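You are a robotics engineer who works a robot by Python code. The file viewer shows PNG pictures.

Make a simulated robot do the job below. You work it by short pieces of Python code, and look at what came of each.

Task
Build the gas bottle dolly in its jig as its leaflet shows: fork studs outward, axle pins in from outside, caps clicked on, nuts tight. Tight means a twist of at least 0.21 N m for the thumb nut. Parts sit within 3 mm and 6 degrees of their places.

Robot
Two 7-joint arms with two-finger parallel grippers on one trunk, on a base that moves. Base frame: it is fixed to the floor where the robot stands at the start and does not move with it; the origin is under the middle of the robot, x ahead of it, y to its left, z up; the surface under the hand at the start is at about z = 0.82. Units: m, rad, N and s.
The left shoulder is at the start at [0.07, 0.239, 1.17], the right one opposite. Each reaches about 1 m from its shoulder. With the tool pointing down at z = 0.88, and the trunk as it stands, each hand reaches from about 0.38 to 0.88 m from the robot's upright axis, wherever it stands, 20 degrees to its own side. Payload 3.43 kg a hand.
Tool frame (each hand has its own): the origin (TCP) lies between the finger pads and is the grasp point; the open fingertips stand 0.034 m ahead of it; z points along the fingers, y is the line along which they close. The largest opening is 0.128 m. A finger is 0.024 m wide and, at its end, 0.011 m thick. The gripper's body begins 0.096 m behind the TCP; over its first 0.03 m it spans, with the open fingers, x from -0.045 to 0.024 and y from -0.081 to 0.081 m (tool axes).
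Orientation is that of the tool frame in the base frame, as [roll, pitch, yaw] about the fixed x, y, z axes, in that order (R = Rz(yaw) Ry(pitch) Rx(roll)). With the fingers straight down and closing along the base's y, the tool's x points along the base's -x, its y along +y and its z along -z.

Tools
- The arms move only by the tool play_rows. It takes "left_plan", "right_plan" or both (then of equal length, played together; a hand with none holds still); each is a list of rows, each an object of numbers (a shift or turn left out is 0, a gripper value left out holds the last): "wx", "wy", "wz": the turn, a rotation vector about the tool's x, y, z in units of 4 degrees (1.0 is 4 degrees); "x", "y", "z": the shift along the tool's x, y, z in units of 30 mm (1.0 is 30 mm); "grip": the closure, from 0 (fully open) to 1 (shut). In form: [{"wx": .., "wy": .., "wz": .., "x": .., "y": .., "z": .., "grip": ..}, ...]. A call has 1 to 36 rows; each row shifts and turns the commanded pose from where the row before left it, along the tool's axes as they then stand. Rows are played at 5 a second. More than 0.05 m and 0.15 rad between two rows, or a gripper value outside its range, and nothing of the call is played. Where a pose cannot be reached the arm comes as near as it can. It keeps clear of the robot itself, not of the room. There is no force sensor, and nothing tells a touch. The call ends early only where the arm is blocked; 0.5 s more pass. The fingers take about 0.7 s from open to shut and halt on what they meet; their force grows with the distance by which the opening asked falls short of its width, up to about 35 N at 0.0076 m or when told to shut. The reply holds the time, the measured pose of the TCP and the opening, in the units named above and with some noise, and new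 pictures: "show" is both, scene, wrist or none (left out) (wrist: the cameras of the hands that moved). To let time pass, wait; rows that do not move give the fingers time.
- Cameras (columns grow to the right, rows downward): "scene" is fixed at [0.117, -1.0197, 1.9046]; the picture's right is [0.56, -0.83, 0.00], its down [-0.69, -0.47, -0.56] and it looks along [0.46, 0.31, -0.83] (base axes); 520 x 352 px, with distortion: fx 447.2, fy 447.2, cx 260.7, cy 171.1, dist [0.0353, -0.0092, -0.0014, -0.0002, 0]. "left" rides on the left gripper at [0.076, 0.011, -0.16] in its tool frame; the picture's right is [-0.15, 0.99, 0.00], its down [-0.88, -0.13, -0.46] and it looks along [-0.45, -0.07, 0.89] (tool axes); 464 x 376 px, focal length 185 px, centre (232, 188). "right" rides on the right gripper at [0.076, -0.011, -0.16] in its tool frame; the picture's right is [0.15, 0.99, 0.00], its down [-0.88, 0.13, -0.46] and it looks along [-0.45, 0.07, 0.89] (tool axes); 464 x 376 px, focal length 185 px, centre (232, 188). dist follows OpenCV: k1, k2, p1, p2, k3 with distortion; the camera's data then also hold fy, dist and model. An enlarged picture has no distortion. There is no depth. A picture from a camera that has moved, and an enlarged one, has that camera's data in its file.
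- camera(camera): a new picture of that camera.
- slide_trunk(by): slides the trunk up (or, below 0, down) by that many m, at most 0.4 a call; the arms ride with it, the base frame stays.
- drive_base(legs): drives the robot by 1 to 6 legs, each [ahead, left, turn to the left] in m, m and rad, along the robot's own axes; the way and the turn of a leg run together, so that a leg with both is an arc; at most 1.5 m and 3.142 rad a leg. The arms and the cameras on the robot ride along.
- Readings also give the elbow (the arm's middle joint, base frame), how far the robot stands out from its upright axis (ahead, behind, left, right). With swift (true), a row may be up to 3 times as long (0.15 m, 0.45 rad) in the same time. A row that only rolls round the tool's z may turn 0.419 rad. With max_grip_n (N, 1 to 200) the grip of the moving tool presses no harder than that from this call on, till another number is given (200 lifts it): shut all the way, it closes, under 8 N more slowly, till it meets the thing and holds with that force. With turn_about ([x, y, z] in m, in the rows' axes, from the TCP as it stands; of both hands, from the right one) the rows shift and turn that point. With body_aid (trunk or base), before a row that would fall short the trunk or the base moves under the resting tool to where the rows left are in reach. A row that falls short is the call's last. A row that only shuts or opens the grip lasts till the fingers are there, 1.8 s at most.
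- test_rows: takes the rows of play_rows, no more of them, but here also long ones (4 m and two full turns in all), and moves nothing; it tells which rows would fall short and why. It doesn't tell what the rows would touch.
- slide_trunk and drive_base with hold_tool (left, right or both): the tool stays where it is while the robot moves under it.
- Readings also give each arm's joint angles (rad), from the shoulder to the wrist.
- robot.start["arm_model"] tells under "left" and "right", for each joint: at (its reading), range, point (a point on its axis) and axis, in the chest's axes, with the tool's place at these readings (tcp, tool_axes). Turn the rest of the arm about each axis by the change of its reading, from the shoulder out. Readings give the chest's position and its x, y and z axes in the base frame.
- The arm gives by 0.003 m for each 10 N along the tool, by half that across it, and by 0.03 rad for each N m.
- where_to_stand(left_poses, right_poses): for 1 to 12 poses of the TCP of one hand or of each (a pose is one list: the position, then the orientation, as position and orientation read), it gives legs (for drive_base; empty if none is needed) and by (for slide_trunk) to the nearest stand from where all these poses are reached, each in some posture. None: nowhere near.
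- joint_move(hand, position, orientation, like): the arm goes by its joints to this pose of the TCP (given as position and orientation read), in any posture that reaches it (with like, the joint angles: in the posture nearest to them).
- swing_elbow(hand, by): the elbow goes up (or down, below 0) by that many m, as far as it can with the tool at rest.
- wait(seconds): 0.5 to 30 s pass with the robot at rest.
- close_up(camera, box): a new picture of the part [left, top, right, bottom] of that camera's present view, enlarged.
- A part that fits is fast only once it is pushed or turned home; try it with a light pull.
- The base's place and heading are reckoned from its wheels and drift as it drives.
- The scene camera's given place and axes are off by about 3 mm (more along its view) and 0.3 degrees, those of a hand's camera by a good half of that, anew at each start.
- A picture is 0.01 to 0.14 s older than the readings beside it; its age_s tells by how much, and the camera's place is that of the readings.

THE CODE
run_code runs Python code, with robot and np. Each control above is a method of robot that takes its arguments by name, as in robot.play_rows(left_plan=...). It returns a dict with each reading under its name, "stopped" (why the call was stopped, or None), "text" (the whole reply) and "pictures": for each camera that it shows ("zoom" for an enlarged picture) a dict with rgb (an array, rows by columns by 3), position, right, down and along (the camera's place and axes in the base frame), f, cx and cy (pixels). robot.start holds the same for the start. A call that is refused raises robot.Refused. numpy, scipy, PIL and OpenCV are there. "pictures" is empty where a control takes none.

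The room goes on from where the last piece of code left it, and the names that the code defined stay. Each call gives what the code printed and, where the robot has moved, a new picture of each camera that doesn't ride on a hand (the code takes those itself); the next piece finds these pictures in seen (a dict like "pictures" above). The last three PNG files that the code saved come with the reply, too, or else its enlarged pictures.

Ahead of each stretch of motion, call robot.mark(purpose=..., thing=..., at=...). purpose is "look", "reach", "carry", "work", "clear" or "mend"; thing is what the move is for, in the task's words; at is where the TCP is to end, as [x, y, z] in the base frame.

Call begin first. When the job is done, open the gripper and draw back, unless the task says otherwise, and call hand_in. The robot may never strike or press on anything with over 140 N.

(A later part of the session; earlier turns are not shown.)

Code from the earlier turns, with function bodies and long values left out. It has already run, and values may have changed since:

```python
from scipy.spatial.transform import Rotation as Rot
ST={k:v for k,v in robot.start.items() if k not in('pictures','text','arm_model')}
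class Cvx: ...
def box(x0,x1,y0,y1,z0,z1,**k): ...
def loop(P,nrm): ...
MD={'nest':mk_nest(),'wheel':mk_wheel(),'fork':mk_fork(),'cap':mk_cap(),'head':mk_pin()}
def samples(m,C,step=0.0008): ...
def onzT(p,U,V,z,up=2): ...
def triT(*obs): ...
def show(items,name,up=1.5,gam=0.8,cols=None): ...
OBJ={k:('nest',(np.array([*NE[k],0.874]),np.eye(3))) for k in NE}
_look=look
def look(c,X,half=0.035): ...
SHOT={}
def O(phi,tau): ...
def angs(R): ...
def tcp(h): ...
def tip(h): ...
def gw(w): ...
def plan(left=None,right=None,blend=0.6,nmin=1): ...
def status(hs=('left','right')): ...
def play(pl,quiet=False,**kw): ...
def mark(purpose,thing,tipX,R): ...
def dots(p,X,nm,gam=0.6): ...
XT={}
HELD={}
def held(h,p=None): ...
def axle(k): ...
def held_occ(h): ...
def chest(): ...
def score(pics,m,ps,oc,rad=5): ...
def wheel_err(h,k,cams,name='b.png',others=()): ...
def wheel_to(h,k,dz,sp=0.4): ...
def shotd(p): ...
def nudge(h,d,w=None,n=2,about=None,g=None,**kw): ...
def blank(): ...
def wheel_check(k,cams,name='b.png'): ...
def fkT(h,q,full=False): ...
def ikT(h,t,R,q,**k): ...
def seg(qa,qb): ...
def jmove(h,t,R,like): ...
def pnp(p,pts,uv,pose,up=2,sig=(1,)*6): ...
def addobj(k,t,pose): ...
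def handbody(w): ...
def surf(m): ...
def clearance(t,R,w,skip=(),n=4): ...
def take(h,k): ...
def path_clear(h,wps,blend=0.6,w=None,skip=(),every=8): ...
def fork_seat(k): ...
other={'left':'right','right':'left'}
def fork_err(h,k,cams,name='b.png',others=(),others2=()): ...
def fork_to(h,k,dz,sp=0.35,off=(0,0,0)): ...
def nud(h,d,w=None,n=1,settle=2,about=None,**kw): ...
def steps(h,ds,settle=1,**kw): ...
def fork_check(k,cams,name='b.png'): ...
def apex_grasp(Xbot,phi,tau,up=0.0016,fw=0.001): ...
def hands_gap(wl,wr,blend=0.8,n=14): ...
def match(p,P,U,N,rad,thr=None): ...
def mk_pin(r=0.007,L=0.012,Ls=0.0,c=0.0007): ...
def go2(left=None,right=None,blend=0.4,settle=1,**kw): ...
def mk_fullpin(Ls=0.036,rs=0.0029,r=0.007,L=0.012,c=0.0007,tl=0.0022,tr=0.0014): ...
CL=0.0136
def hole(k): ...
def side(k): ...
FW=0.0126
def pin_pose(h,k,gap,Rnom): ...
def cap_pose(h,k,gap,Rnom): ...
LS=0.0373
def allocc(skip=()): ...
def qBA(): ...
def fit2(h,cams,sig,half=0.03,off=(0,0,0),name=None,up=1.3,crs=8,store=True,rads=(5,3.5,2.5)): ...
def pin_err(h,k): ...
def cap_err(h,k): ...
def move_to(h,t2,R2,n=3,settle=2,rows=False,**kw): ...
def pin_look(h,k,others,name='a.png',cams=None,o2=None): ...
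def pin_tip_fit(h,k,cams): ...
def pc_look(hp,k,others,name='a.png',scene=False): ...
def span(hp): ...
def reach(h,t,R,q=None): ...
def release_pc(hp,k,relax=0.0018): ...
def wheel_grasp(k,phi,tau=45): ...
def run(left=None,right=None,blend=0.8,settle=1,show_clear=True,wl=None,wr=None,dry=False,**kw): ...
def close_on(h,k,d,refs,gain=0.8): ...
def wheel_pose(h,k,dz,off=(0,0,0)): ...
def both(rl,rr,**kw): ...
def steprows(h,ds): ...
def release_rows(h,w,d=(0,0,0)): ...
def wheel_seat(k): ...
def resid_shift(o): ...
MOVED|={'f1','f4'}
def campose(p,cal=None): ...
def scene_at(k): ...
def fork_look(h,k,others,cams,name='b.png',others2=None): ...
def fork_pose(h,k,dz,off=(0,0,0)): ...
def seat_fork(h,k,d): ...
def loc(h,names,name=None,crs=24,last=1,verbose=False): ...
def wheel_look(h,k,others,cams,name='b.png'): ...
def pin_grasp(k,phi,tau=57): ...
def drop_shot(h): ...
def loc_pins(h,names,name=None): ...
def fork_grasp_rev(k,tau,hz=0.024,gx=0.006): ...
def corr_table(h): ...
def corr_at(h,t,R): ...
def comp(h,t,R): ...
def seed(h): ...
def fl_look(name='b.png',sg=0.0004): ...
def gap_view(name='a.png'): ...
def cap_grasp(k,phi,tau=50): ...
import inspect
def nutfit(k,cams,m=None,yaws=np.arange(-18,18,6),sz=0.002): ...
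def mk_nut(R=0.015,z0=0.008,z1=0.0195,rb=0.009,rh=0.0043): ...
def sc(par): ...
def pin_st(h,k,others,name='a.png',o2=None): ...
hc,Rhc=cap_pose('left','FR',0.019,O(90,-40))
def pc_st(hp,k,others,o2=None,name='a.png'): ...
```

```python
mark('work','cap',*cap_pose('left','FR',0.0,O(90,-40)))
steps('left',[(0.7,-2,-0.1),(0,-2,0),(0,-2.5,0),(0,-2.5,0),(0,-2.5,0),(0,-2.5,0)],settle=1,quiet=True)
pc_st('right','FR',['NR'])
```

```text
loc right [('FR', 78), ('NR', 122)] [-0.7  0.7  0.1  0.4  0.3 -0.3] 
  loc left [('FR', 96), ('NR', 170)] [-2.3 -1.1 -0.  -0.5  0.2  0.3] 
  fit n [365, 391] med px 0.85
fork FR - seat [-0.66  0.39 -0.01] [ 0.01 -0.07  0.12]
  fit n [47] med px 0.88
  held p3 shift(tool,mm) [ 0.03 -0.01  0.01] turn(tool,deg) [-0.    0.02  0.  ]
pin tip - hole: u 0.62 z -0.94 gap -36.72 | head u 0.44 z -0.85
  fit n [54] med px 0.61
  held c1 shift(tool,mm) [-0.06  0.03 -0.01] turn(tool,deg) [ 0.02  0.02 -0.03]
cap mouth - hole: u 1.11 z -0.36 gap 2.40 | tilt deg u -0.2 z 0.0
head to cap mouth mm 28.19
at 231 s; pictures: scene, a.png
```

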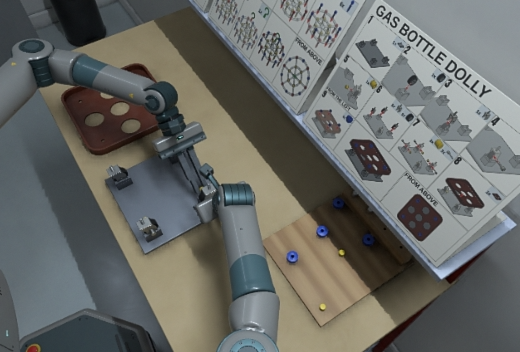

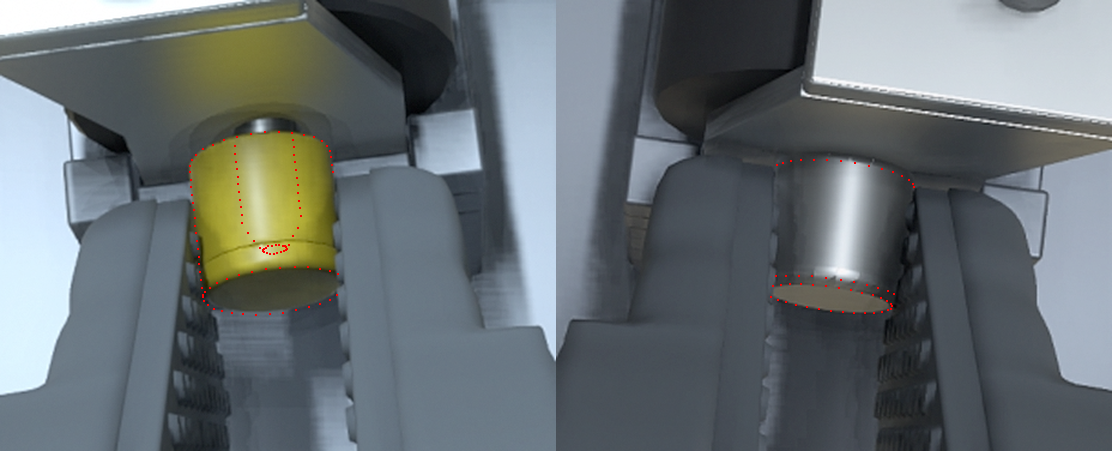

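```python
both(steprows('left',[(-0.5,-1.8,0),(0,-1.8,0),(0,-1.7,0)])+[{},{}],steprows('right',[(0,1,0.2),(0,0.9,0),(0,0.9,0)]))
pc_st('right','FR',['NR'])
```

```text
loc right [('FR', 68), ('NR', 121)] [-0.2  0.5 -0.1  0.1 -0.6  1.4] 
  loc left [('FR', 91), ('NR', 120)] [-2.2  0.8  1.6 -0.3  0.1 -1.2] 
  fit n [378, 373] med px 0.66
fork FR - seat [-0.29  0.04 -0.41] [ 0.09  0.22 -0.31]
  fit n [50] med px 0.75
  held p3 shift(tool,mm) [ 0.03  0.02 -0.01] turn(tool,deg) [ 0.01 -0.   -0.02]
pin tip - hole: u 0.91 z -0.72 gap -36.19 | head u 0.78 z -0.37
  fit n [52] med px 0.52
  held c1 shift(tool,mm) [-0.07 -0.02 -0.01] turn(tool,deg) [ 0.03 -0.01 -0.03]
cap mouth - hole: u 0.80 z 0.33 gap 0.26 | tilt deg u -0.4 z -0.1
head to cap mouth mm 26.58
at 232 s; pictures: scene, a.png
```

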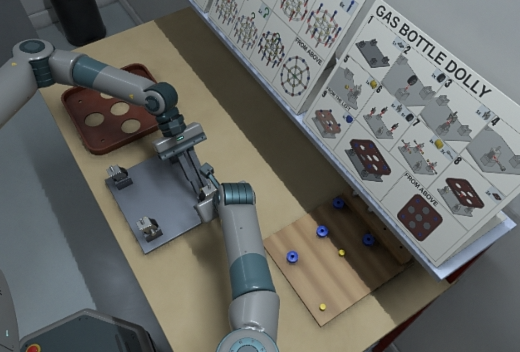

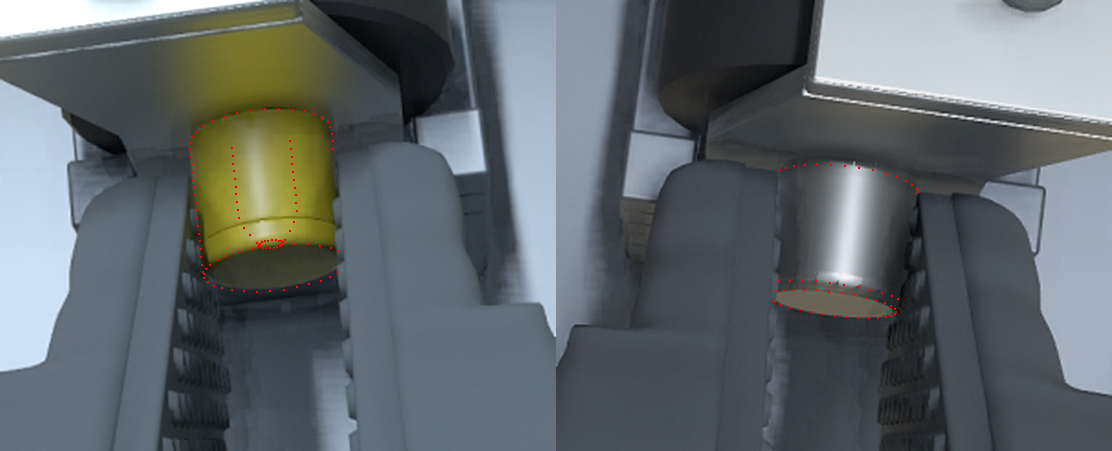

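```python
both(steprows('left',[(0,2,0),(0,2,0),(0,1.8,0)])+[{},{}],steprows('right',[(0,-1.7,0),(0,-1.7,0),(0,-1.6,0)]))
pc_st('right','FR',['NR'])
```

```text
loc right [('FR', 56), ('NR', 121)] [-0.8  0.8 -0.5  0.2 -0.6  0.7] 
  loc left [('FR', 100), ('NR', 168)] [-0.5 -0.2  0.4  0.1 -0.6 -0.5] 
  fit n [372, 365] med px 0.82
fork FR - seat [-0.12  1.11  0.53] [ 0.61 -0.16  0.21]
  fit n [50] med px 0.88
  held p3 shift(tool,mm) [ 0.04 -0.03  0.02] turn(tool,deg) [-0.01  0.02  0.01]
pin tip - hole: u -0.21 z -0.81 gap -36.58 | head u -0.20 z -0.87
  fit n [62] med px 0.74
  held c1 shift(tool,mm) [0.06 0.02 0.05] turn(tool,deg) [ 0.02  0.03 -0.03]
cap mouth - hole: u -0.33 z -0.02 gap 0.48 | tilt deg u -0.2 z -0.7
head to cap mouth mm 26.42
at 234 s; pictures: scene, a.png
```

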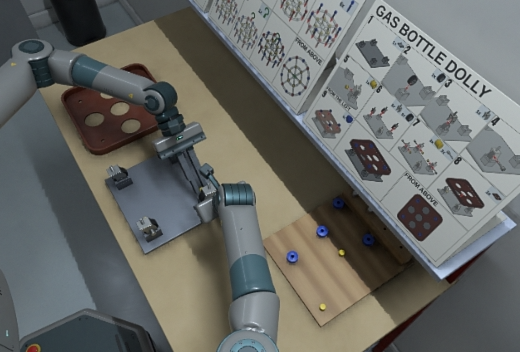

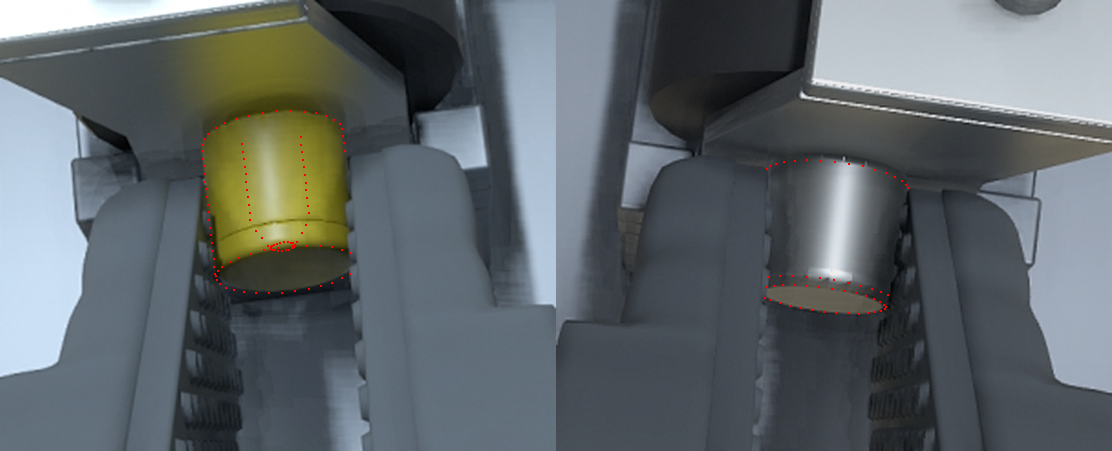

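```python
def settle_pc(k):
    s=side(k)
    OBJ['P'+k]=('pin',(hole(k)+[0,s*(FW+0.0005),0],Rot.from_rotvec([-s*np.pi/2,0,0]).as_matrix()))
    OBJ['C'+k]=('hcap',(hole(k)-[0,s*(FW+CL),0],Rot.from_rotvec([s*np.pi/2,0,0]).as_matrix()))
HSAVE=dict(HELD);settle_pc('FR');HELD.clear()
for phi in(-15,-20,-25,-30):
    g,R=pin_grasp('p2',phi);print('p2',phi,np.round(g,4),clearance(g,R,0.028,skip=('p2',),n=4),reach('left',g,R,q=[1.44,0.29,-1.79,1.54,-2.59,0.93,-1.77]))
    print('   lifted',clearance(g+[0,0,0.046],R,0.013,skip=('p2',),n=2))
for phi in(-30,-15,0,15):
    g,R=cap_grasp('c4',phi);print('c4',phi,np.round(g,4),clearance(g,R,0.028,skip=('c4',),n=3),reach('right',g,R,q=[1.92,0.94,-1.79,2.03,-1.8,1.55,-1.55]))
```

```text
p2 -15 [ 1.0602 -0.564   0.8844] [(4.2, 'rack', 2), (15.2, 'p1', 1), (28.9, 'n3', 3), (43.9, 'n4', 1)] (np.float64(0.1), array([ 1.46, -0.17, -1.9 ,  0.6 , -2.3 ,  0.62, -1.96]))
   lifted [(15.0, 'shelf', 8), (34.2, 'rack', 0)]
p2 -20 [ 1.06   -0.5645  0.8844] [(3.2, 'rack', 2), (13.6, 'p1', 1), (29.2, 'n3', 3), (41.7, 'shelf', 8)] (np.float64(0.0), array([ 1.46, -0.12, -1.89,  0.64, -2.27,  0.55, -2.05]))
   lifted [(9.3, 'shelf', 8), (34.2, 'rack', 0)]
p2 -25 [ 1.0598 -0.5651  0.8844] [(2.1, 'rack', 2), (11.6, 'p1', 1), (28.9, 'n3', 2), (36.1, 'shelf', 8)] (np.float64(0.0), array([ 1.46, -0.09, -1.88,  0.66, -2.19,  0.48, -2.18]))
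   lifted [(4.7, 'shelf', 8), (34.3, 'rack', 0)]
p2 -30 [ 1.0595 -0.5656  0.8844] [(1.1, 'rack', 2), (9.2, 'p1', 1), (28.9, 'n3', 3), (29.1, 'shelf', 8)] (np.float64(0.1), array([ 1.47, -0.07, -1.88,  0.66, -2.04,  0.4 , -2.38]))
   lifted [(-0.1, 'shelf', 8), (34.1, 'rack', 0)]
c4 -30 [ 0.8169 -0.6927  0.8397] [(61.3, 'n1', 4), (92.3, 'c3', 1), (115.1, 'n3', 1)] (np.float64(0.1), array([ 1.55,  0.6 , -1.98,  1.88, -2.59,  1.44, -1.16]))
c4 -15 [ 0.8177 -0.6908  0.8397] [(79.7, 'c3', 0), (87.7, 'n1', 1), (112.6, 'n3', 0)] (np.float64(0.1), array([ 1.42,  0.76, -1.81,  1.95, -2.72,  1.27, -1.46]))
c4 0 [ 0.8179 -0.6887  0.8397] [(82.0, 'c3', 0), (89.7, 'n1', 1), (105.9, 'n2', 1)] (np.float64(0.1), array([ 1.28,  0.88, -1.61,  1.96, -2.71,  1.03, -1.81]))
c4 15 [ 0.8177 -0.6867  0.8397] [(82.0, 'n1', 1), (94.9, 'n2', 0), (95.3, 'c3', 0)] (np.float64(0.1), array([ 1.25,  0.96, -1.58,  1.9 , -2.54,  0.74, -2.16]))
at 234 s; pictures: none, as the robot has not moved
```

```python
for tau in(57,60,62):
  for phi in(-8,-15):
    g,R=pin_grasp('p2',phi,tau);print('p2',tau,phi,np.round(g,4),clearance(g,R,0.028,skip=('p2',),n=4),reach('left',g,R,q=[1.44,0.29,-1.79,1.54,-2.59,0.93,-1.77]),'lifted',clearance(g+[0,0,0.046],R,0.013,skip=('p2',),n=1))
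  X,Ro=OBJ['p2'][1];HELD['left']=('p2',MD['pin'],(R.T@(X-g),R.T@Ro))
  t,Rn=pin_pose('left','NL',-LS,O(90,tau-90));print('   home',np.round(t,4),angs(Rn),clearance(t,Rn,0.0125,n=3),reach('left',t,Rn))
HELD.clear()
for k in('NL','FL'):
    g,R=cap_grasp('c4',-15);X,Ro=OBJ['c4'][1];HELD['right']=('c4',MD['hcap'],(R.T@(X-g),R.T@Ro))
    t,Rn=cap_pose('right',k,0.02,O(-90,-40));print(k,np.round(t,4),angs(Rn),clearance(t,Rn,0.0135,n=3),reach('right',t,Rn))
HELD.clear()
```

```text
p2 57 -8 [ 1.0603 -0.5632  0.8844] [(6.0, 'rack', 2), (16.7, 'p1', 1), (31.7, 'n3', 3), (39.6, 'n4', 1)] (np.float64(0.1), array([ 1.45, -0.26, -1.94,  0.47, -2.29,  0.69, -1.89])) lifted [(20.2, 'shelf', 5)]
p2 57 -15 [ 1.0602 -0.564   0.8844] [(4.2, 'rack', 2), (15.2, 'p1', 1), (28.9, 'n3', 3), (43.9, 'n4', 1)] (np.float64(0.1), array([ 1.46, -0.17, -1.9 ,  0.6 , -2.3 ,  0.62, -1.96])) lifted [(15.0, 'shelf', 8)]
   home [ 0.5533 -0.0839  0.8706] [ 90.06 -33.    -0.  ] [(1.5, 'FNL', 2), (4.2, 'WNL', 0), (6.1, 'NL', 0)] (np.float64(0.0), array([ 1.14,  1.51, -1.34,  2.2 , -1.26,  1.04, -0.92]))
p2 60 -8 [ 1.0598 -0.5631  0.8847] [(5.6, 'rack', 2), (16.7, 'p1', 1), (31.5, 'n3', 3), (38.4, 'n1', 6)] (np.float64(0.1), array([ 1.45, -0.23, -1.97,  0.55, -2.41,  0.7 , -1.75])) lifted [(28.9, 'shelf', 8)]
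p2 60 -15 [ 1.0597 -0.5639  0.8847] [(4.0, 'rack', 2), (15.2, 'p1', 1), (28.3, 'n3', 3), (36.3, 'n1', 6)] (np.float64(0.1), array([ 1.46, -0.15, -1.93,  0.66, -2.44,  0.62, -1.81])) lifted [(23.6, 'shelf', 8)]
   home [ 0.5533 -0.0836  0.8711] [ 90.06 -30.    -0.  ] [(1.5, 'FNL', 2), (4.1, 'WNL', 0), (6.4, 'NL', 0)] (np.float64(0.0), array([ 1.18,  1.49, -1.35,  2.22, -1.31,  1.08, -0.85]))
p2 62 -8 [ 1.0594 -0.5631  0.8849] [(5.3, 'rack', 2), (16.7, 'p1', 1), (31.4, 'n3', 3), (32.2, 'n1', 6)] (np.float64(0.1), array([ 1.45, -0.22, -2.  ,  0.58, -2.47,  0.7 , -1.66])) lifted [(34.4, 'p1', 0)]
p2 62 -15 [ 1.0593 -0.5638  0.8849] [(3.8, 'rack', 2), (15.2, 'p1', 1), (28.1, 'n3', 3), (30.2, 'n1', 6)] (np.float64(0.1), array([ 1.46, -0.14, -1.95,  0.69, -2.52,  0.62, -1.71])) lifted [(29.9, 'shelf', 8)]
   home [ 0.5533 -0.0834  0.8715] [ 90.06 -28.    -0.  ] [(1.5, 'FNL', 0), (4.2, 'WNL', 0), (6.6, 'NL', 0)] (np.float64(0.0), array([ 1.2 ,  1.48, -1.36,  2.24, -1.35,  1.11, -0.81]))
NL [ 0.5534 -0.1517  0.8692] [-89.94 -40.    -0.  ] [(15.9, 'FNL', 2), (17.5, 'NL', 0), (17.7, 'WNL', 0)] (np.float64(0.0), array([ 1.39,  0.09, -1.64,  1.91, -1.9 ,  0.86,  0.21]))
FL [ 0.7181 -0.152   0.8696] [-89.94 -40.    -0.  ] [(16.1, 'FFL', 2), (18.1, 'FL', 2), (18.3, 'WFL', 0)] (np.float64(0.0), array([ 1.39,  0.02, -1.56,  1.35, -1.47,  0.89, -0.44]))
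at 234 s; pictures: none, as the robot has not moved
```

```python
def release_pc(hp,k,relax=0.0018):
    """relax the pull and open; returns nothing (the hands go on by the next plan)"""
    hc=other[hp];s=side(k);pls={}
    mark('clear','axle pin and cap',tip(hp)[0]+[0,s*0.02,0.05],tip(hp)[1])
    for h,sg in((hp,s),(hc,-s)):
        pls[h+'_plan']=nudge(h,[0,-sg*relax,0],n=1,rows=True)+[dict(grip=gw(0.03))]
    play(pls,quiet=True);HELD.clear();settle_pc(k)
tl,Rl=tip('left');tr,Rr=tip('right')
gp,Rp=pin_grasp('p2',-14,60);pp=gp-Rp[:,2]*0.05+[0,0,0.012]
gc,Rc_=cap_grasp('c4',-10);pc_=gc-Rc_[:,2]*0.045+[0,0,0.02]
def W():
    tl,Rl=tip('left');tr,Rr=tip('right')
    wl=[(tl+[0,0.007,0.014],Rl,None,0.3),(tl+[0,0.025,0.075],Rl,None,0.7),(np.array([0.735,-0.265,1.015]),O(72,-22),None),(np.array([0.80,-0.37,1.03]),O(25,22),None),(np.array([0.92,-0.505,0.97]),O(-8,54),0.028),(comp('left',pp,Rp),Rp,0.028,0.5)]
    wr=[(tr+[0,-0.012,0.012],Rr,None,0.3),(tr+[0,-0.06,0.055],Rr,None,0.9),(np.array([0.73,-0.55,0.985]),O(-68,-12),None,1.3),(np.array([0.76,-0.68,0.96]),O(-25,32),0.028),(comp('right',pc_,Rc_),Rc_,0.028,0.35)]
    return wl,wr
wl,wr=W();run(wl,wr,dry=True,wl=0.03,wr=0.03)
```

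```text
left: 2:FFR0/999 3:FFR0/999 9:FFR0/999 34:FFR0/999 59:FFR0/999 75:shelf4/999 68:shelf4/999 63:shelf4/999 63:shelf4/999 65:shelf4/999 72:shelf4/999 74:shelf4/999 78:shelf4/999 73:shelf5/999 57:shelf5/999 53:shelf5/999 51:shelf5/999 44:rack0/999 31:rack0/999
right: 0:FFR0/999 1:FFR0/999 15:PFR0/999 60:FFR0/999 89:shelf4/999 80:shelf4/999 80:shelf4/999 90:shelf4/999 97:shelf4/999 100:n10/999 100:n10/999 98:n11/999 88:c40/999 73:c40/999 59:c40/999 48:c40/999 45:c40/999
gap [28, 36, 93, 171, 157, 111, 89, 71, 63, 34, 27, 53, 59, 65]
test 30 rows: every row is in reach
at 234 s; pictures: scene
```

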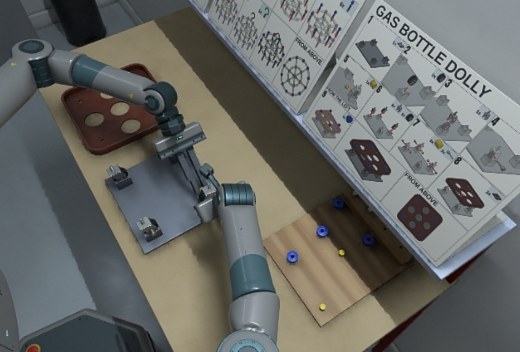

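```python
gc,Rc_=cap_grasp('c4',14);pc_=gc-Rc_[:,2]*0.045+[0,0,0.02]
def W():
    tl,Rl=tip('left');tr,Rr=tip('right')
    wl=[(tl+[0,0.007,0.014],Rl,None,0.3),(tl+[0,0.025,0.075],Rl,None,0.7),(np.array([0.735,-0.265,1.015]),O(72,-22),None),(np.array([0.80,-0.36,1.03]),O(25,22),None),(np.array([0.92,-0.49,0.97]),O(-10,54),0.028),(comp('left',pp,Rp),Rp,0.028,0.5)]
    wr=[(tr+[0,-0.012,0.012],Rr,None,0.3),(tr+[0,-0.06,0.055],Rr,None,0.9),(np.array([0.72,-0.57,0.985]),O(-66,-12),None,1.2),(np.array([0.75,-0.715,0.96]),O(-5,34),0.028),(comp('right',pc_,Rc_),Rc_,0.028,0.45)]
    return wl,wr
wl,wr=W();run(wl,wr,dry=True,wl=0.03,wr=0.03)
```

```text
left: 2:FFR0/999 3:FFR0/999 9:FFR0/999 34:FFR0/999 59:FFR0/999 76:shelf4/999 68:shelf4/999 63:shelf4/999 63:shelf4/999 67:shelf4/999 72:shelf4/999 75:shelf4/999 79:shelf4/999 74:shelf5/999 56:shelf5/999 52:shelf5/999 51:shelf5/999 50:shelf5/999 32:p10/999
right: 0:FFR0/999 1:FFR0/999 15:PFR0/999 59:FFR0/999 94:shelf4/999 85:shelf4/999 86:shelf4/999 93:shelf4/999 104:shelf4/999 121:shelf4/999 123:n10/999 123:n10/999 112:c40/999 94:c40/999 76:c40/999 58:c40/999 46:c40/999
gap [28, 37, 98, 175, 169, 139, 126, 115, 103, 101, 93, 110, 119, 117]
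test 30 rows: every row is in reach
at 234 s; pictures: scene
```

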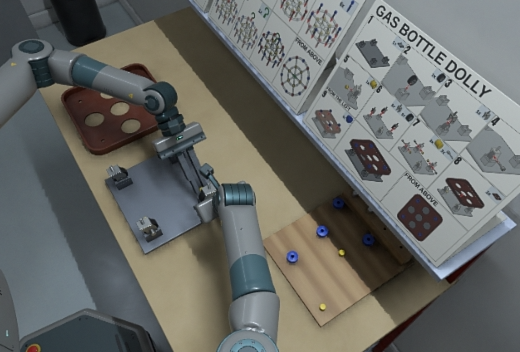

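```python
release_pc('right','FR')
wl,wr=W();mark('reach','axle pin and cap',gp,Rp)
run(wl,wr,show_clear=False)
loc_pins('left',['p1','p2'],name='a.png');loc('right',['c4','c3'],name='b.png');status()
```

```text
gap [28, 37, 97, 174, 168, 138, 125, 115, 102, 100, 93, 111, 118, 117]
test 30 rows: every row is in reach
left tip [ 1.0161 -0.5549  0.9226] [-14.07  59.58  -0.15] open 0.0295 q [ 1.54 -0.   -1.87  1.05 -2.55  0.85 -1.66] elb [ 0.62 -0.21  1.15]
right tip [ 0.7852 -0.6986  0.8909] [13.93 50.04 -0.04] open 0.0283 q [ 1.53  1.03 -1.82  2.06 -2.53  0.77 -2.  ] elb [ 0.37 -0.99  1.15]
  loc left [('p1', 79), ('p2', 80)] [-2.8  3.1 -0.8 -0.9  0.5  1. ] 
  loc right [('c4', 31)] [ 0.8  2.9  1.1  0.3 -0.3  0.6] 
left tip [ 1.0176 -0.5549  0.9218] [-13.96  59.64  -0.18] open 0.0295 q [ 1.54 -0.   -1.87  1.05 -2.55  0.85 -1.66] elb [ 0.62 -0.21  1.15]
right tip [ 0.786  -0.6956  0.8921] [13.97 50.06 -0.03] open 0.0283 q [ 1.53  1.03 -1.82  2.06 -2.53  0.77 -2.  ] elb [ 0.37 -0.99  1.15]
at 242 s; pictures: scene, a.png, b.png
```

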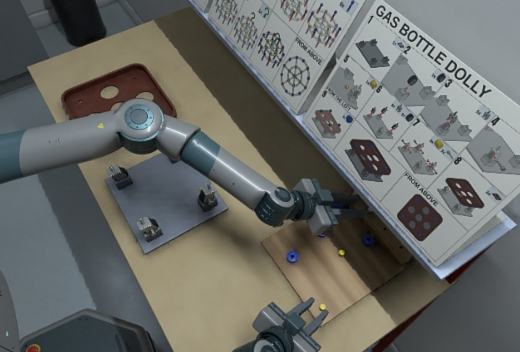

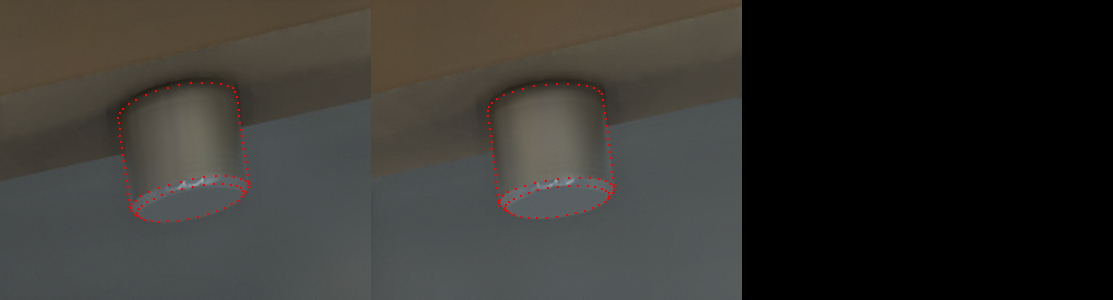

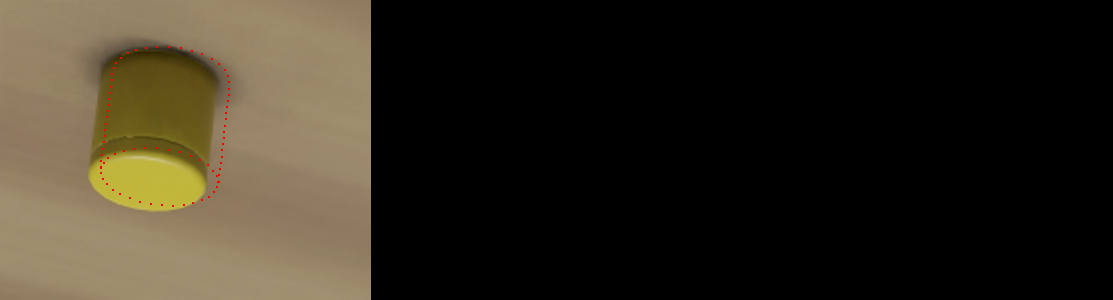

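```python
sh=SHOT[('right',ST['clock'])].copy();drop_shot('right');SHOT[('right',ST['clock'])]=sh
for k in('n1','n2','n3','n4'):addobj(k,'nut',OBJ[k][1])
loc('right',['c4','n1','n2'],name='b.png',crs=36);status(['right'])
loc('left',['n3','n4'],name='a.png');print(XT)
```

```text
loc right [('c4', 70), ('n1', 131), ('n2', 146)] [0.1 4.  0.7 0.4 0.2 0.8] 
right tip [ 0.7853 -0.6944  0.8917] [13.98 50.03 -0.01] open 0.0283 q [ 1.53  1.03 -1.82  2.06 -2.53  0.77 -2.  ] elb [ 0.37 -0.99  1.15]
  loc left [('n3', 141), ('n4', 204)] [-2.8  3.1 -0.8 -1.   0.4  0.9] 
{'cap': np.float64(-0.0049091009062669595), 'fork': np.float64(-0.00462882702456021), 'wheel': np.float64(-0.004961285248119066), 'head': np.float64(-0.0006035496125416419), 'nut': np.float64(-0.00022082555991870354)}
at 242 s; pictures: b.png, a.png
```

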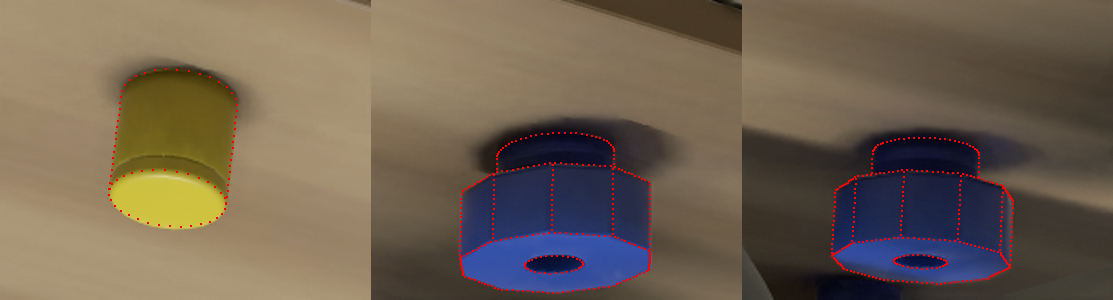

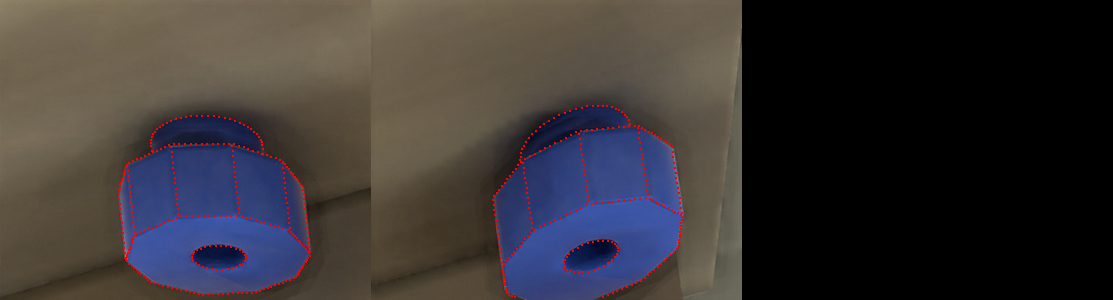

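```python
def sloc(h,names,name=None,pins=False,crs=28):
    if (h,ST['clock']) not in SHOT:seed(h)
    r_=OBJ.pop('rack') if pins else None
    try:loc(h,names,name=name,crs=crs)
    finally:
        if pins:OBJ['rack']=r_
gp,Rp=pin_grasp('p2',-14,60);gc,Rc_=cap_grasp('c4',14)
go2([(gp-Rp[:,2]*0.02+[0,0,0.006],Rp,0.028,0.5),(gp+[0,0,0.0015]-Rp[:,2]*0.001,Rp,0.028,0.25)],[(gc-Rc_[:,2]*0.02+[0,0,0.006],Rc_,0.028,0.5),(gc+[0,0,0.001],Rc_,0.028,0.25)],settle=2)
sloc('left',['p1','p2','n3','n4'],name='a.png',pins=True);sloc('right',['c4','n1','n2'],name='b.png')
gp,Rp=pin_grasp('p2',-14,60);gc,Rc_=cap_grasp('c4',14);D={}
for h,g in(('left',gp),('right',gc)):
    t,R=tip(h);D[h]=g-t;print(h,'to go',np.round((g-t)*1e3,1),'tool',np.round(R.T@(g-t)*1e3,1))
```

```text
left tip [ 1.0589 -0.5618  0.8868] [-13.92  60.    -0.28] open 0.0295 q [ 1.46 -0.12 -1.88  0.72 -2.49  0.67 -1.79] elb [ 0.61 -0.26  1.11]
right tip [ 0.816  -0.6862  0.8413] [14.03 50.16 -0.01] open 0.0283 q [ 1.46  0.95 -1.85  1.93 -2.62  0.7  -1.94] elb [ 0.39 -0.97  1.13]
  loc left [('p1', 76), ('p2', 70), ('n3', 141), ('n4', 128)] [-3.6  2.9 -0.6 -2.4 -0.9  0.4] 
  loc right [('c4', 73), ('n1', 135), ('n2', 211)] [0.4 3.3 0.6 0.2 0.8 0.1] 
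left to go [ 1.6 -1.8 -2.6] tool [ 1.2 -1.3  3. ]
right to go [ 1.8  0.1 -1.6] tool [ 0.1 -0.3  2.4]
at 243 s; pictures: scene, a.png, b.png
```

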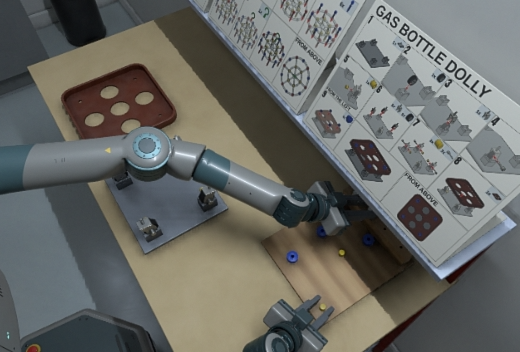

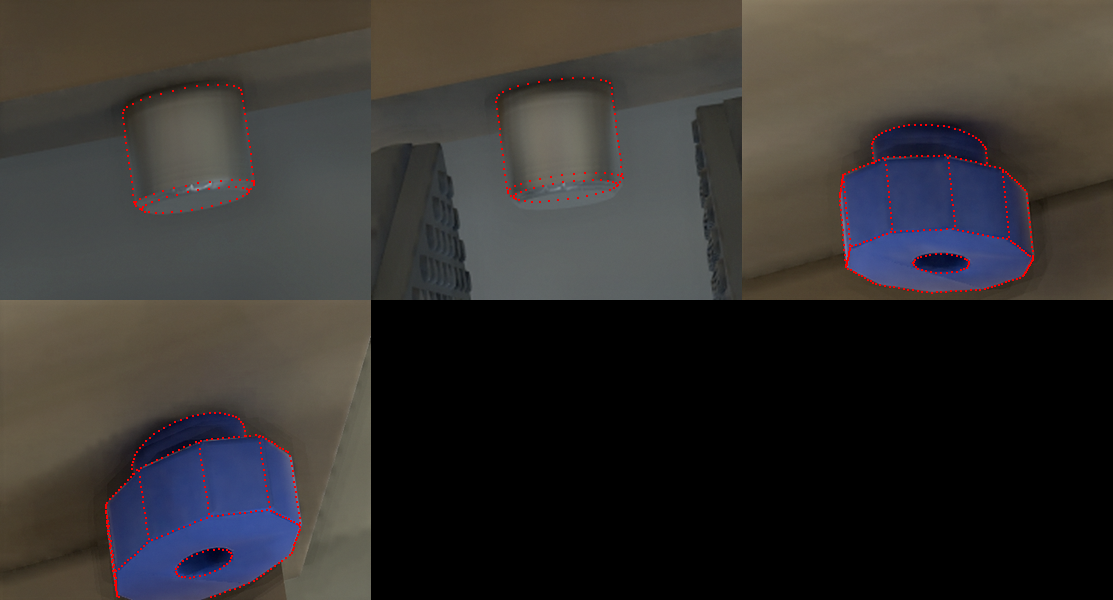

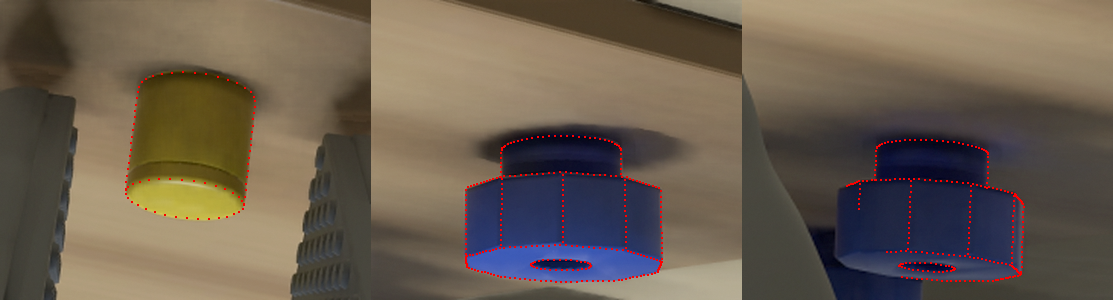

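```python
both(nudge('left',D['left']*[0.9,0.9,0.7],n=1,rows=True)+[{},dict(grip=1.0)],nudge('right',D['right']*0.8,n=1,rows=True)+[{},dict(grip=1.0)])
def took(h,k,refs,model,pins=False,name=None,half=0.018,off=(0,0,-0.006),cams=None):
    o=OBJ.pop(k);MOVED.add(k);sloc(h,refs,pins=pins);OBJ[k]=o;take(h,k)
    k_,m_,(x_,R_)=HELD[h];x_=x_.copy();print(h,'opening',ST[h+'_opening'],'rel',np.round(x_*1e3,1));x_[1]=0;HELD[h]=(k_,MD[model],(x_,R_))
    r_=OBJ.pop('rack')
    fit2(h,cams or [h],(0.001,0.0004,0.001,0.02,0.02,0.02),half=half,off=off,name=name,crs=16);OBJ['rack']=r_
    print(np.round(HELD[h][2][0]*1e3,1))
took('left','p2',['p1','n3','n4'],'head',pins=True,name='a.png',off=(0,0,0.006));k_,m_,r_=HELD['left'];HELD['left']=(k_,MD['pin'],r_)
took('right','c4',['n1','n2'],'hcap',name='b.png')
```

```text
loc left [('p1', 72), ('n3', 137), ('n4', 125)] [-3.   3.1 -0.2 -0.3  0.3  0. ] 
left opening 0.0124 rel [14.3 -0.3  0.4]
  fit n [46] med px 0.67
  held p2 shift(tool,mm) [-0.51  0.07  0.04] turn(tool,deg) [-0.01  0.36  0.02]
[13.8  0.1  0.4]
  loc right [('n1', 123), ('n2', 125)] [-0.3  3.3  0.6 -0.   1.5  1. ] 
right opening 0.0132 rel [ 3.7  0.6 -7.6]
  fit n [47] med px 0.51
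  held c4 shift(tool,mm) [-0.51  0.2  -0.3 ] turn(tool,deg) [-0.11 -0.06  0.13]
[ 3.2  0.2 -7.9]
at 244 s; pictures: scene, a.png, b.png
```

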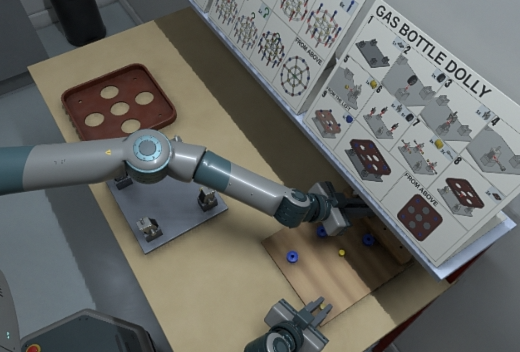

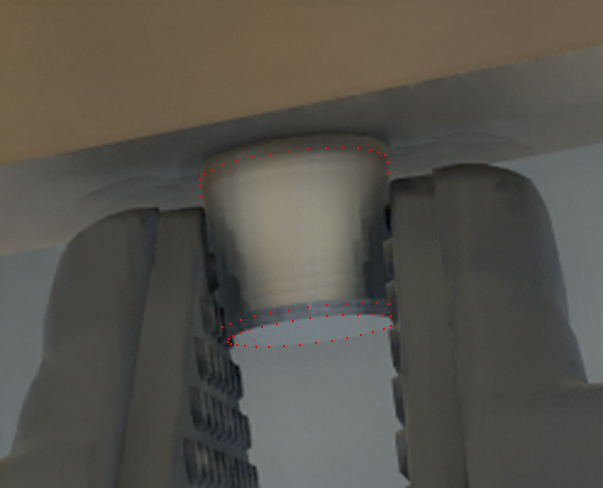

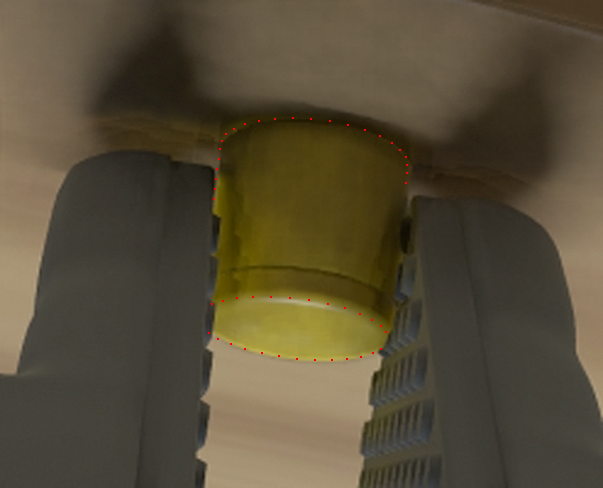

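```python
def Wgo(k,taul=-30):
    tl,Rl=tip('left');tr,Rr=tip('right');u=OBJ[k][1][0][0]
    hp,Rhp=pin_pose('left',k,0.02,O(90,taul));hc,Rhc=cap_pose('right',k,0.022,O(-90,-40))
    wl=[(tl+[-0.035,0.01,0.006],Rl,None,0.5),(np.array([0.93,-0.49,0.975]),O(-10,55),None),(np.array([0.80,-0.33,1.04]),O(25,22),None),(np.array([(u+0.76)/2,-0.12,1.04]),O(68,-12),None),(np.array([u+0.01,0.005,0.975]),O(88,-28),None),(comp('left',hp+[0,0.022,0.045],Rhp),Rhp,None,0.55)]
    wr=[(tr+[-0.01,0,0.02],Rr,None,0.25),(np.array([0.74,-0.68,0.97]),O(0,34),None,0.75),(np.array([(u+0.70)/2,-0.46,1.04]),O(-50,-2),None),(np.array([u+0.005,-0.20,1.01]),O(-86,-35),None),(comp('right',hc+[0,-0.003,0.065],Rhc),Rhc,None,0.55)]
    return wl,wr,hp,Rhp
tl,Rl=tip('left');tr,Rr=tip('right')
mark('carry','axle pin and cap',*pin_pose('left','NL',0.02,O(90,-30)))
print(clearance(tl+[0,0,0.047],Rl,0.0125))
go2([(tl+[0,0,0.012],Rl,None,0.2),(tl+[0,0,0.047],Rl,None,0.3)],[(tr+[-0.005,0,0.035],Rr,None,0.3)],blend=0.3,settle=1)
r_=OBJ.pop('rack');fit2('left',['left'],(0.0005,0.0003,0.0005,0.02,0.02,0.02),half=0.036,off=(0,0,-0.016),name='a.png',crs=12);OBJ['rack']=r_
X,R=held('left');print('pin tip',X-R[:,2]*LS)
wl,wr,hp,Rhp=Wgo('NL');run(wl,wr,dry=True,wl=0.0125,wr=0.0135)
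```

```text
[(22.8, 'shelf', 8), (35.8, 'rack', 0), (36.2, 'p1', 1), (70.1, 'n3', 1)]
left tip [ 1.0616 -0.563   0.9329] [-14.04  59.95  -0.23] open 0.0124 q [ 1.53 -0.1  -1.86  0.76 -2.42  0.71 -1.84] elb [ 0.61 -0.26  1.14]
right tip [ 0.8126 -0.6868  0.875 ] [13.93 49.96  0.11] open 0.0132 q [ 1.53  0.96 -1.84  1.97 -2.54  0.74 -1.98] elb [ 0.39 -0.98  1.15]
  fit n [139] med px 0.56
  held p2 shift(tool,mm) [0.19 0.05 0.02] turn(tool,deg) [-0.17  0.34  0.29]
pin tip [ 1.0548 -0.561   0.8833]
left: 21:shelf8/10rack 23:shelf8/11rack 33:shelf5/19rack 39:shelf5/60n2 53:shelf5/81n2 74:shelf5/100n2 79:shelf4/92FFR 82:shelf4/85FFR 83:shelf4/79FFR 83:shelf4/85FFR 93:shelf4/90FFR 107:FFL0/100FFR 99:FFL0/100FFL 89:FFL2/85FNL 92:FNL0/64FNL 79:FNL0/58FNL 65:FNL0/48FNL 63:FNL0/47FNL
right: 90:n11/115n1 89:n11/115n1 88:n11/115n1 94:n10/122n1 116:n10/130n1 145:n10/124n1 161:shelf5/132n1 154:shelf4/147n1 153:shelf4/162n1 147:WFR0/158FFR 124:FNR0/126FNR 117:FFR0/99FNR 89:FNR0/93FNR 79:FNR1/86FNR 99:FNL0/68FNL 61:FNL0/47FNL 36:FNL0/33FNL
gap [120, 118, 111, 83, 73, 45, 32, 52, 83, 101, 139, 160, 144, 137]
test 27 rows: every row is in reach
at 246 s; pictures: scene, a.png
```

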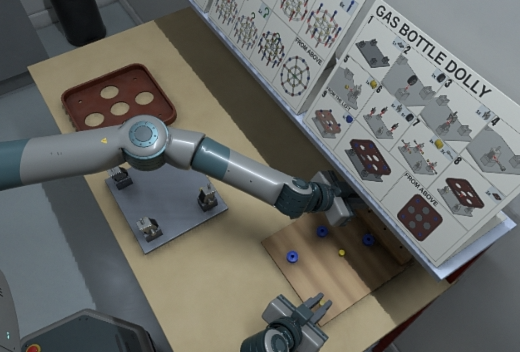

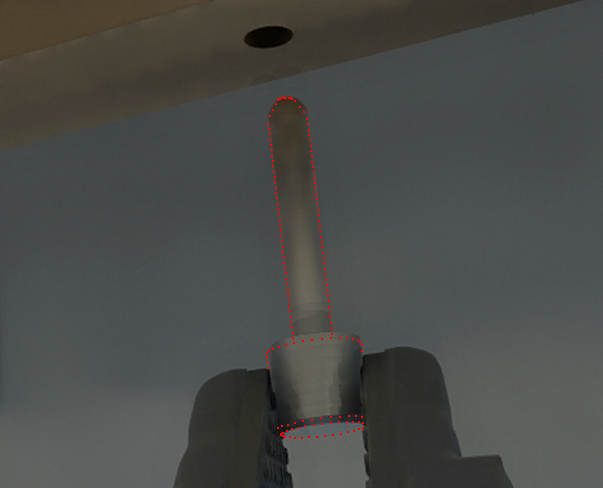

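```python
wr[0]=(wr[0][0],wr[0][1],None,0.13);wr[1]=(np.array([0.74,-0.70,0.97]),O(0,34),None,0.6)
hands_gap(wl,wr)
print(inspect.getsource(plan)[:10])
run(wl,wr,dry=True,wl=0.0125,wr=0.0135)
```

```text
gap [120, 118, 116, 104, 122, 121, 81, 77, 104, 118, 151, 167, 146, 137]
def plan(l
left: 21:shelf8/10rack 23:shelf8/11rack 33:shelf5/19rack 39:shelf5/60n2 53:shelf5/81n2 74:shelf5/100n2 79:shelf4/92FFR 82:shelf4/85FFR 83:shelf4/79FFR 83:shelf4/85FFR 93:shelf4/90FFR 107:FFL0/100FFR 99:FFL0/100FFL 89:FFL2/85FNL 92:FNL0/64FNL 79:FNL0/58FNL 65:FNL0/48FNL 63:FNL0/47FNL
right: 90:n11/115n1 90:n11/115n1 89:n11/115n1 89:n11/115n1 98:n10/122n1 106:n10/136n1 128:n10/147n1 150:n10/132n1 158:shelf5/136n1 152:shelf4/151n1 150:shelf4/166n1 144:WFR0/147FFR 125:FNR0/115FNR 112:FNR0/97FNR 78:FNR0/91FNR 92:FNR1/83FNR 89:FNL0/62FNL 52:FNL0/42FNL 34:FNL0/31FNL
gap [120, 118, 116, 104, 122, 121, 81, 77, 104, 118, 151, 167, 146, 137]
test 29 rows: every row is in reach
at 246 s; pictures: scene
```

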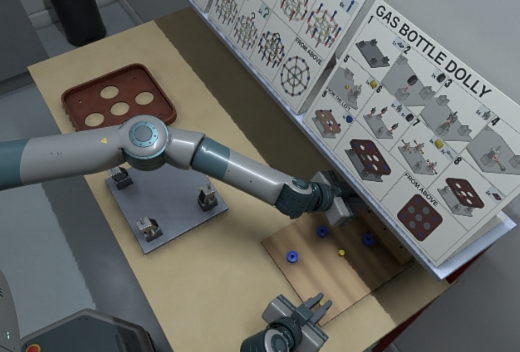

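```python
run(wl,wr,show_clear=False)
sloc('left',['NL','FL','NR'],name='a.png');sloc('right',['NL','FL'],name='b.png');status()
fork_check('NL',['left','right'],name=None)
fit2('left',['left','right'],(0.001,0.0005,0.001,0.02,0.02,0.02),half=0.036,off=(0,0,-0.016),crs=12,rads=(10,6,4,2.5),name='c.png');pin_err('left','NL');cap_err('right','NL')
```

```text
gap [120, 118, 116, 104, 122, 121, 81, 77, 104, 118, 151, 167, 146, 137]
test 29 rows: every row is in reach
left tip [ 0.552  -0.0053  0.9154] [ 90.66 -28.98   0.1 ] open 0.0124 q [ 1.5   1.63 -1.56  2.12 -1.16  1.25 -1.06] elb [0.25 0.28 1.17]
right tip [ 0.5529 -0.1599  0.9311] [-89.83 -39.6   -0.03] open 0.0132 q [ 1.64  0.09 -1.73  1.95 -1.75  0.73  0.28] elb [ 0.58 -0.67  1.2 ]
  loc left [('NL', 176), ('FL', 155)] [ 1.4 -3.6 -0.4 -1.1 -0.7 -1.5] 
  loc right [('NL', 81), ('FL', 149)] [ 1.2 -0.9 -0.6 -0.3 -0.4  0.1] 
left tip [ 0.5523 -0.006   0.9146] [ 90.54 -29.02   0.12] open 0.0124 q [ 1.5   1.63 -1.56  2.12 -1.16  1.25 -1.06] elb [0.25 0.28 1.17]
right tip [ 0.5541 -0.1609  0.9305] [-89.82 -39.58  -0.  ] open 0.0132 q [ 1.64  0.09 -1.73  1.95 -1.75  0.73  0.28] elb [ 0.58 -0.67  1.2 ]
  fit n [357, 403] med px 0.56
fork NL - seat [-0.45  0.35  0.23] [-0.72  0.1  -0.03]
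  fit n [147, 142] med px 0.49
  held p2 shift(tool,mm) [ 0.33 -0.08 -0.49] turn(tool,deg) [ 0.03 -0.39 -0.07]
pin tip - hole: u -1.49 z 43.79 gap 39.79 | head u -1.51 z 44.19
cap mouth - hole: u 0.40 z 61.17 gap 29.02 | tilt deg u 0.1 z 0.4
at 253 s; pictures: scene, a.png, b.png, c.png
```

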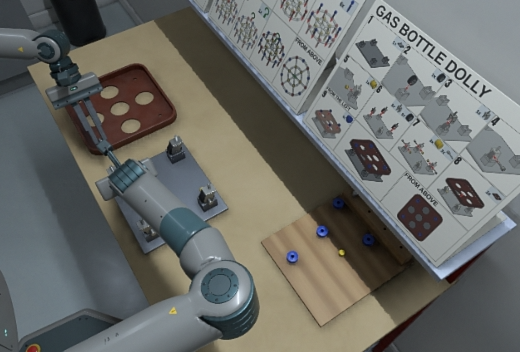

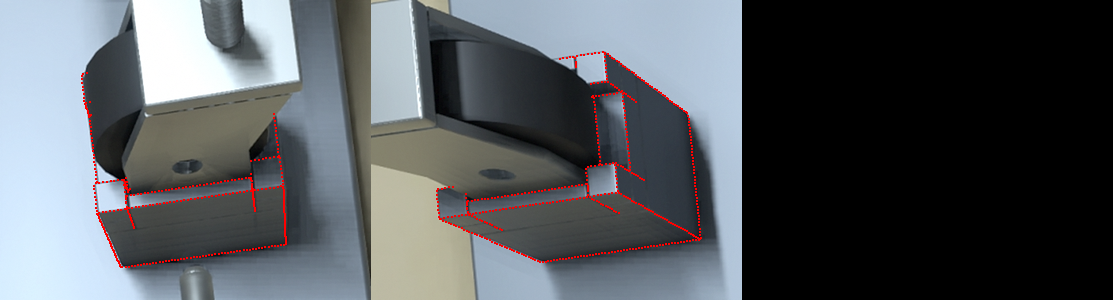

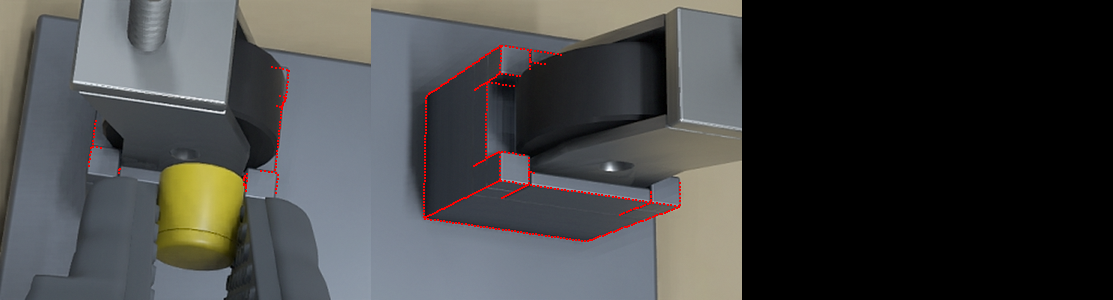

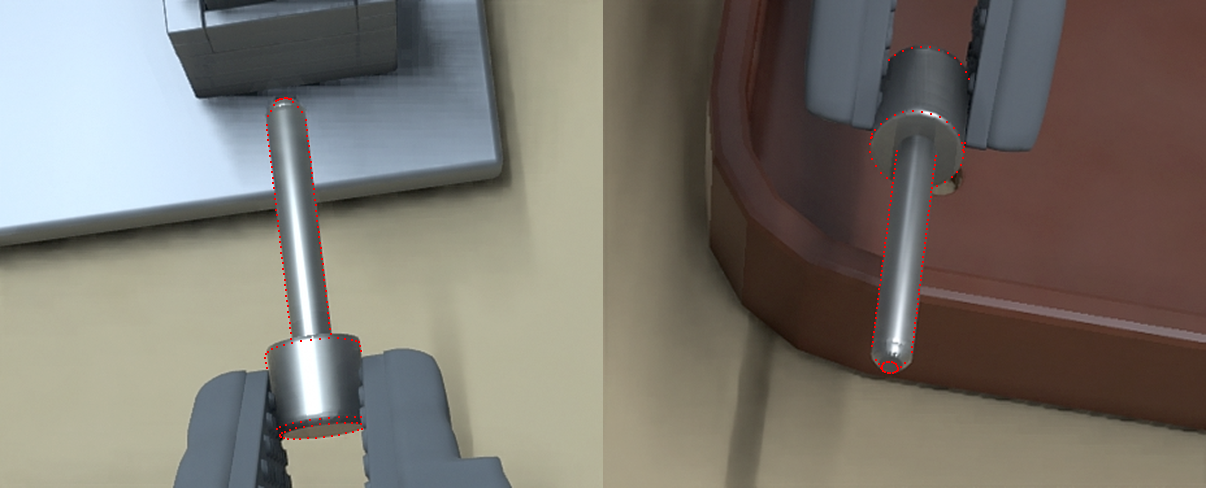

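```python
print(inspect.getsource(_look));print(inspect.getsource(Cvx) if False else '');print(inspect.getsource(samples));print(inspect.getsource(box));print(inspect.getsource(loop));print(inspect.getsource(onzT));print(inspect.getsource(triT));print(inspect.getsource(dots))
DP=[look('right',np.array([0.656,0.165,0.835]),0.2),look('scene',np.array([0.656,0.165,0.835]),0.22),look('right',np.array([0.57,0.08,0.835]),0.07),look('right',np.array([0.75,0.08,0.835]),0.07)]
show([(p,) for p in DP],'a.png',up=1.5,gam=0.6)
```

```text
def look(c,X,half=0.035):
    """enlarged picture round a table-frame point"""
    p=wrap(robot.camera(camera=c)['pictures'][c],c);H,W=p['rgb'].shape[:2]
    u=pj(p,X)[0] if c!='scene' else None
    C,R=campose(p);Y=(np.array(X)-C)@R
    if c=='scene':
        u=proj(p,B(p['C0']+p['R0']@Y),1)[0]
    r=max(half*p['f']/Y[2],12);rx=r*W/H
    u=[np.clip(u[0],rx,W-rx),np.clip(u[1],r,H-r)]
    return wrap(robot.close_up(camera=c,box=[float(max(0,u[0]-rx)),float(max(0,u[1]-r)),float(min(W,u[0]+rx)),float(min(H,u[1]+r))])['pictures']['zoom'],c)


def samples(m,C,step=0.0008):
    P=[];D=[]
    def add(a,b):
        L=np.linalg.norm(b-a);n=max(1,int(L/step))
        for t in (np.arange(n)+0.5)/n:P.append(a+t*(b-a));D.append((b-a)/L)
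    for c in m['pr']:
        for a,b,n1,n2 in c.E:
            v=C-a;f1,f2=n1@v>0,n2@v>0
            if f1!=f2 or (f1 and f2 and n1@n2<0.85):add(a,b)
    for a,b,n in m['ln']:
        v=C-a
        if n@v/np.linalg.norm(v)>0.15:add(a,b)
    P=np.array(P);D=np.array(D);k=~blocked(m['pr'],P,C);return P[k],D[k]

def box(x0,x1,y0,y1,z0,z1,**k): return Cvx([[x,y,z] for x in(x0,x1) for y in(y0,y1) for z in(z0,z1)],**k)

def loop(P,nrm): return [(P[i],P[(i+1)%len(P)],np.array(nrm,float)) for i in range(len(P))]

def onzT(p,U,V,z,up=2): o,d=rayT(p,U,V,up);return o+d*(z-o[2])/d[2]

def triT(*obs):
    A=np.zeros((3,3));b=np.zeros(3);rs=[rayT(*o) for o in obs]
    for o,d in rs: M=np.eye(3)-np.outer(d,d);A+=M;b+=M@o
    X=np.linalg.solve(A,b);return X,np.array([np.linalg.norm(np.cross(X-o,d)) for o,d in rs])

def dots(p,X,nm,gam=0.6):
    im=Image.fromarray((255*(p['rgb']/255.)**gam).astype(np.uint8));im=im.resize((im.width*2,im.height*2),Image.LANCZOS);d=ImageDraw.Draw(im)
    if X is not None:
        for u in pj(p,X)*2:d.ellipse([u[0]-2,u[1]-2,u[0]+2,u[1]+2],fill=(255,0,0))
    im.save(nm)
at 253 s; pictures: a.png
```

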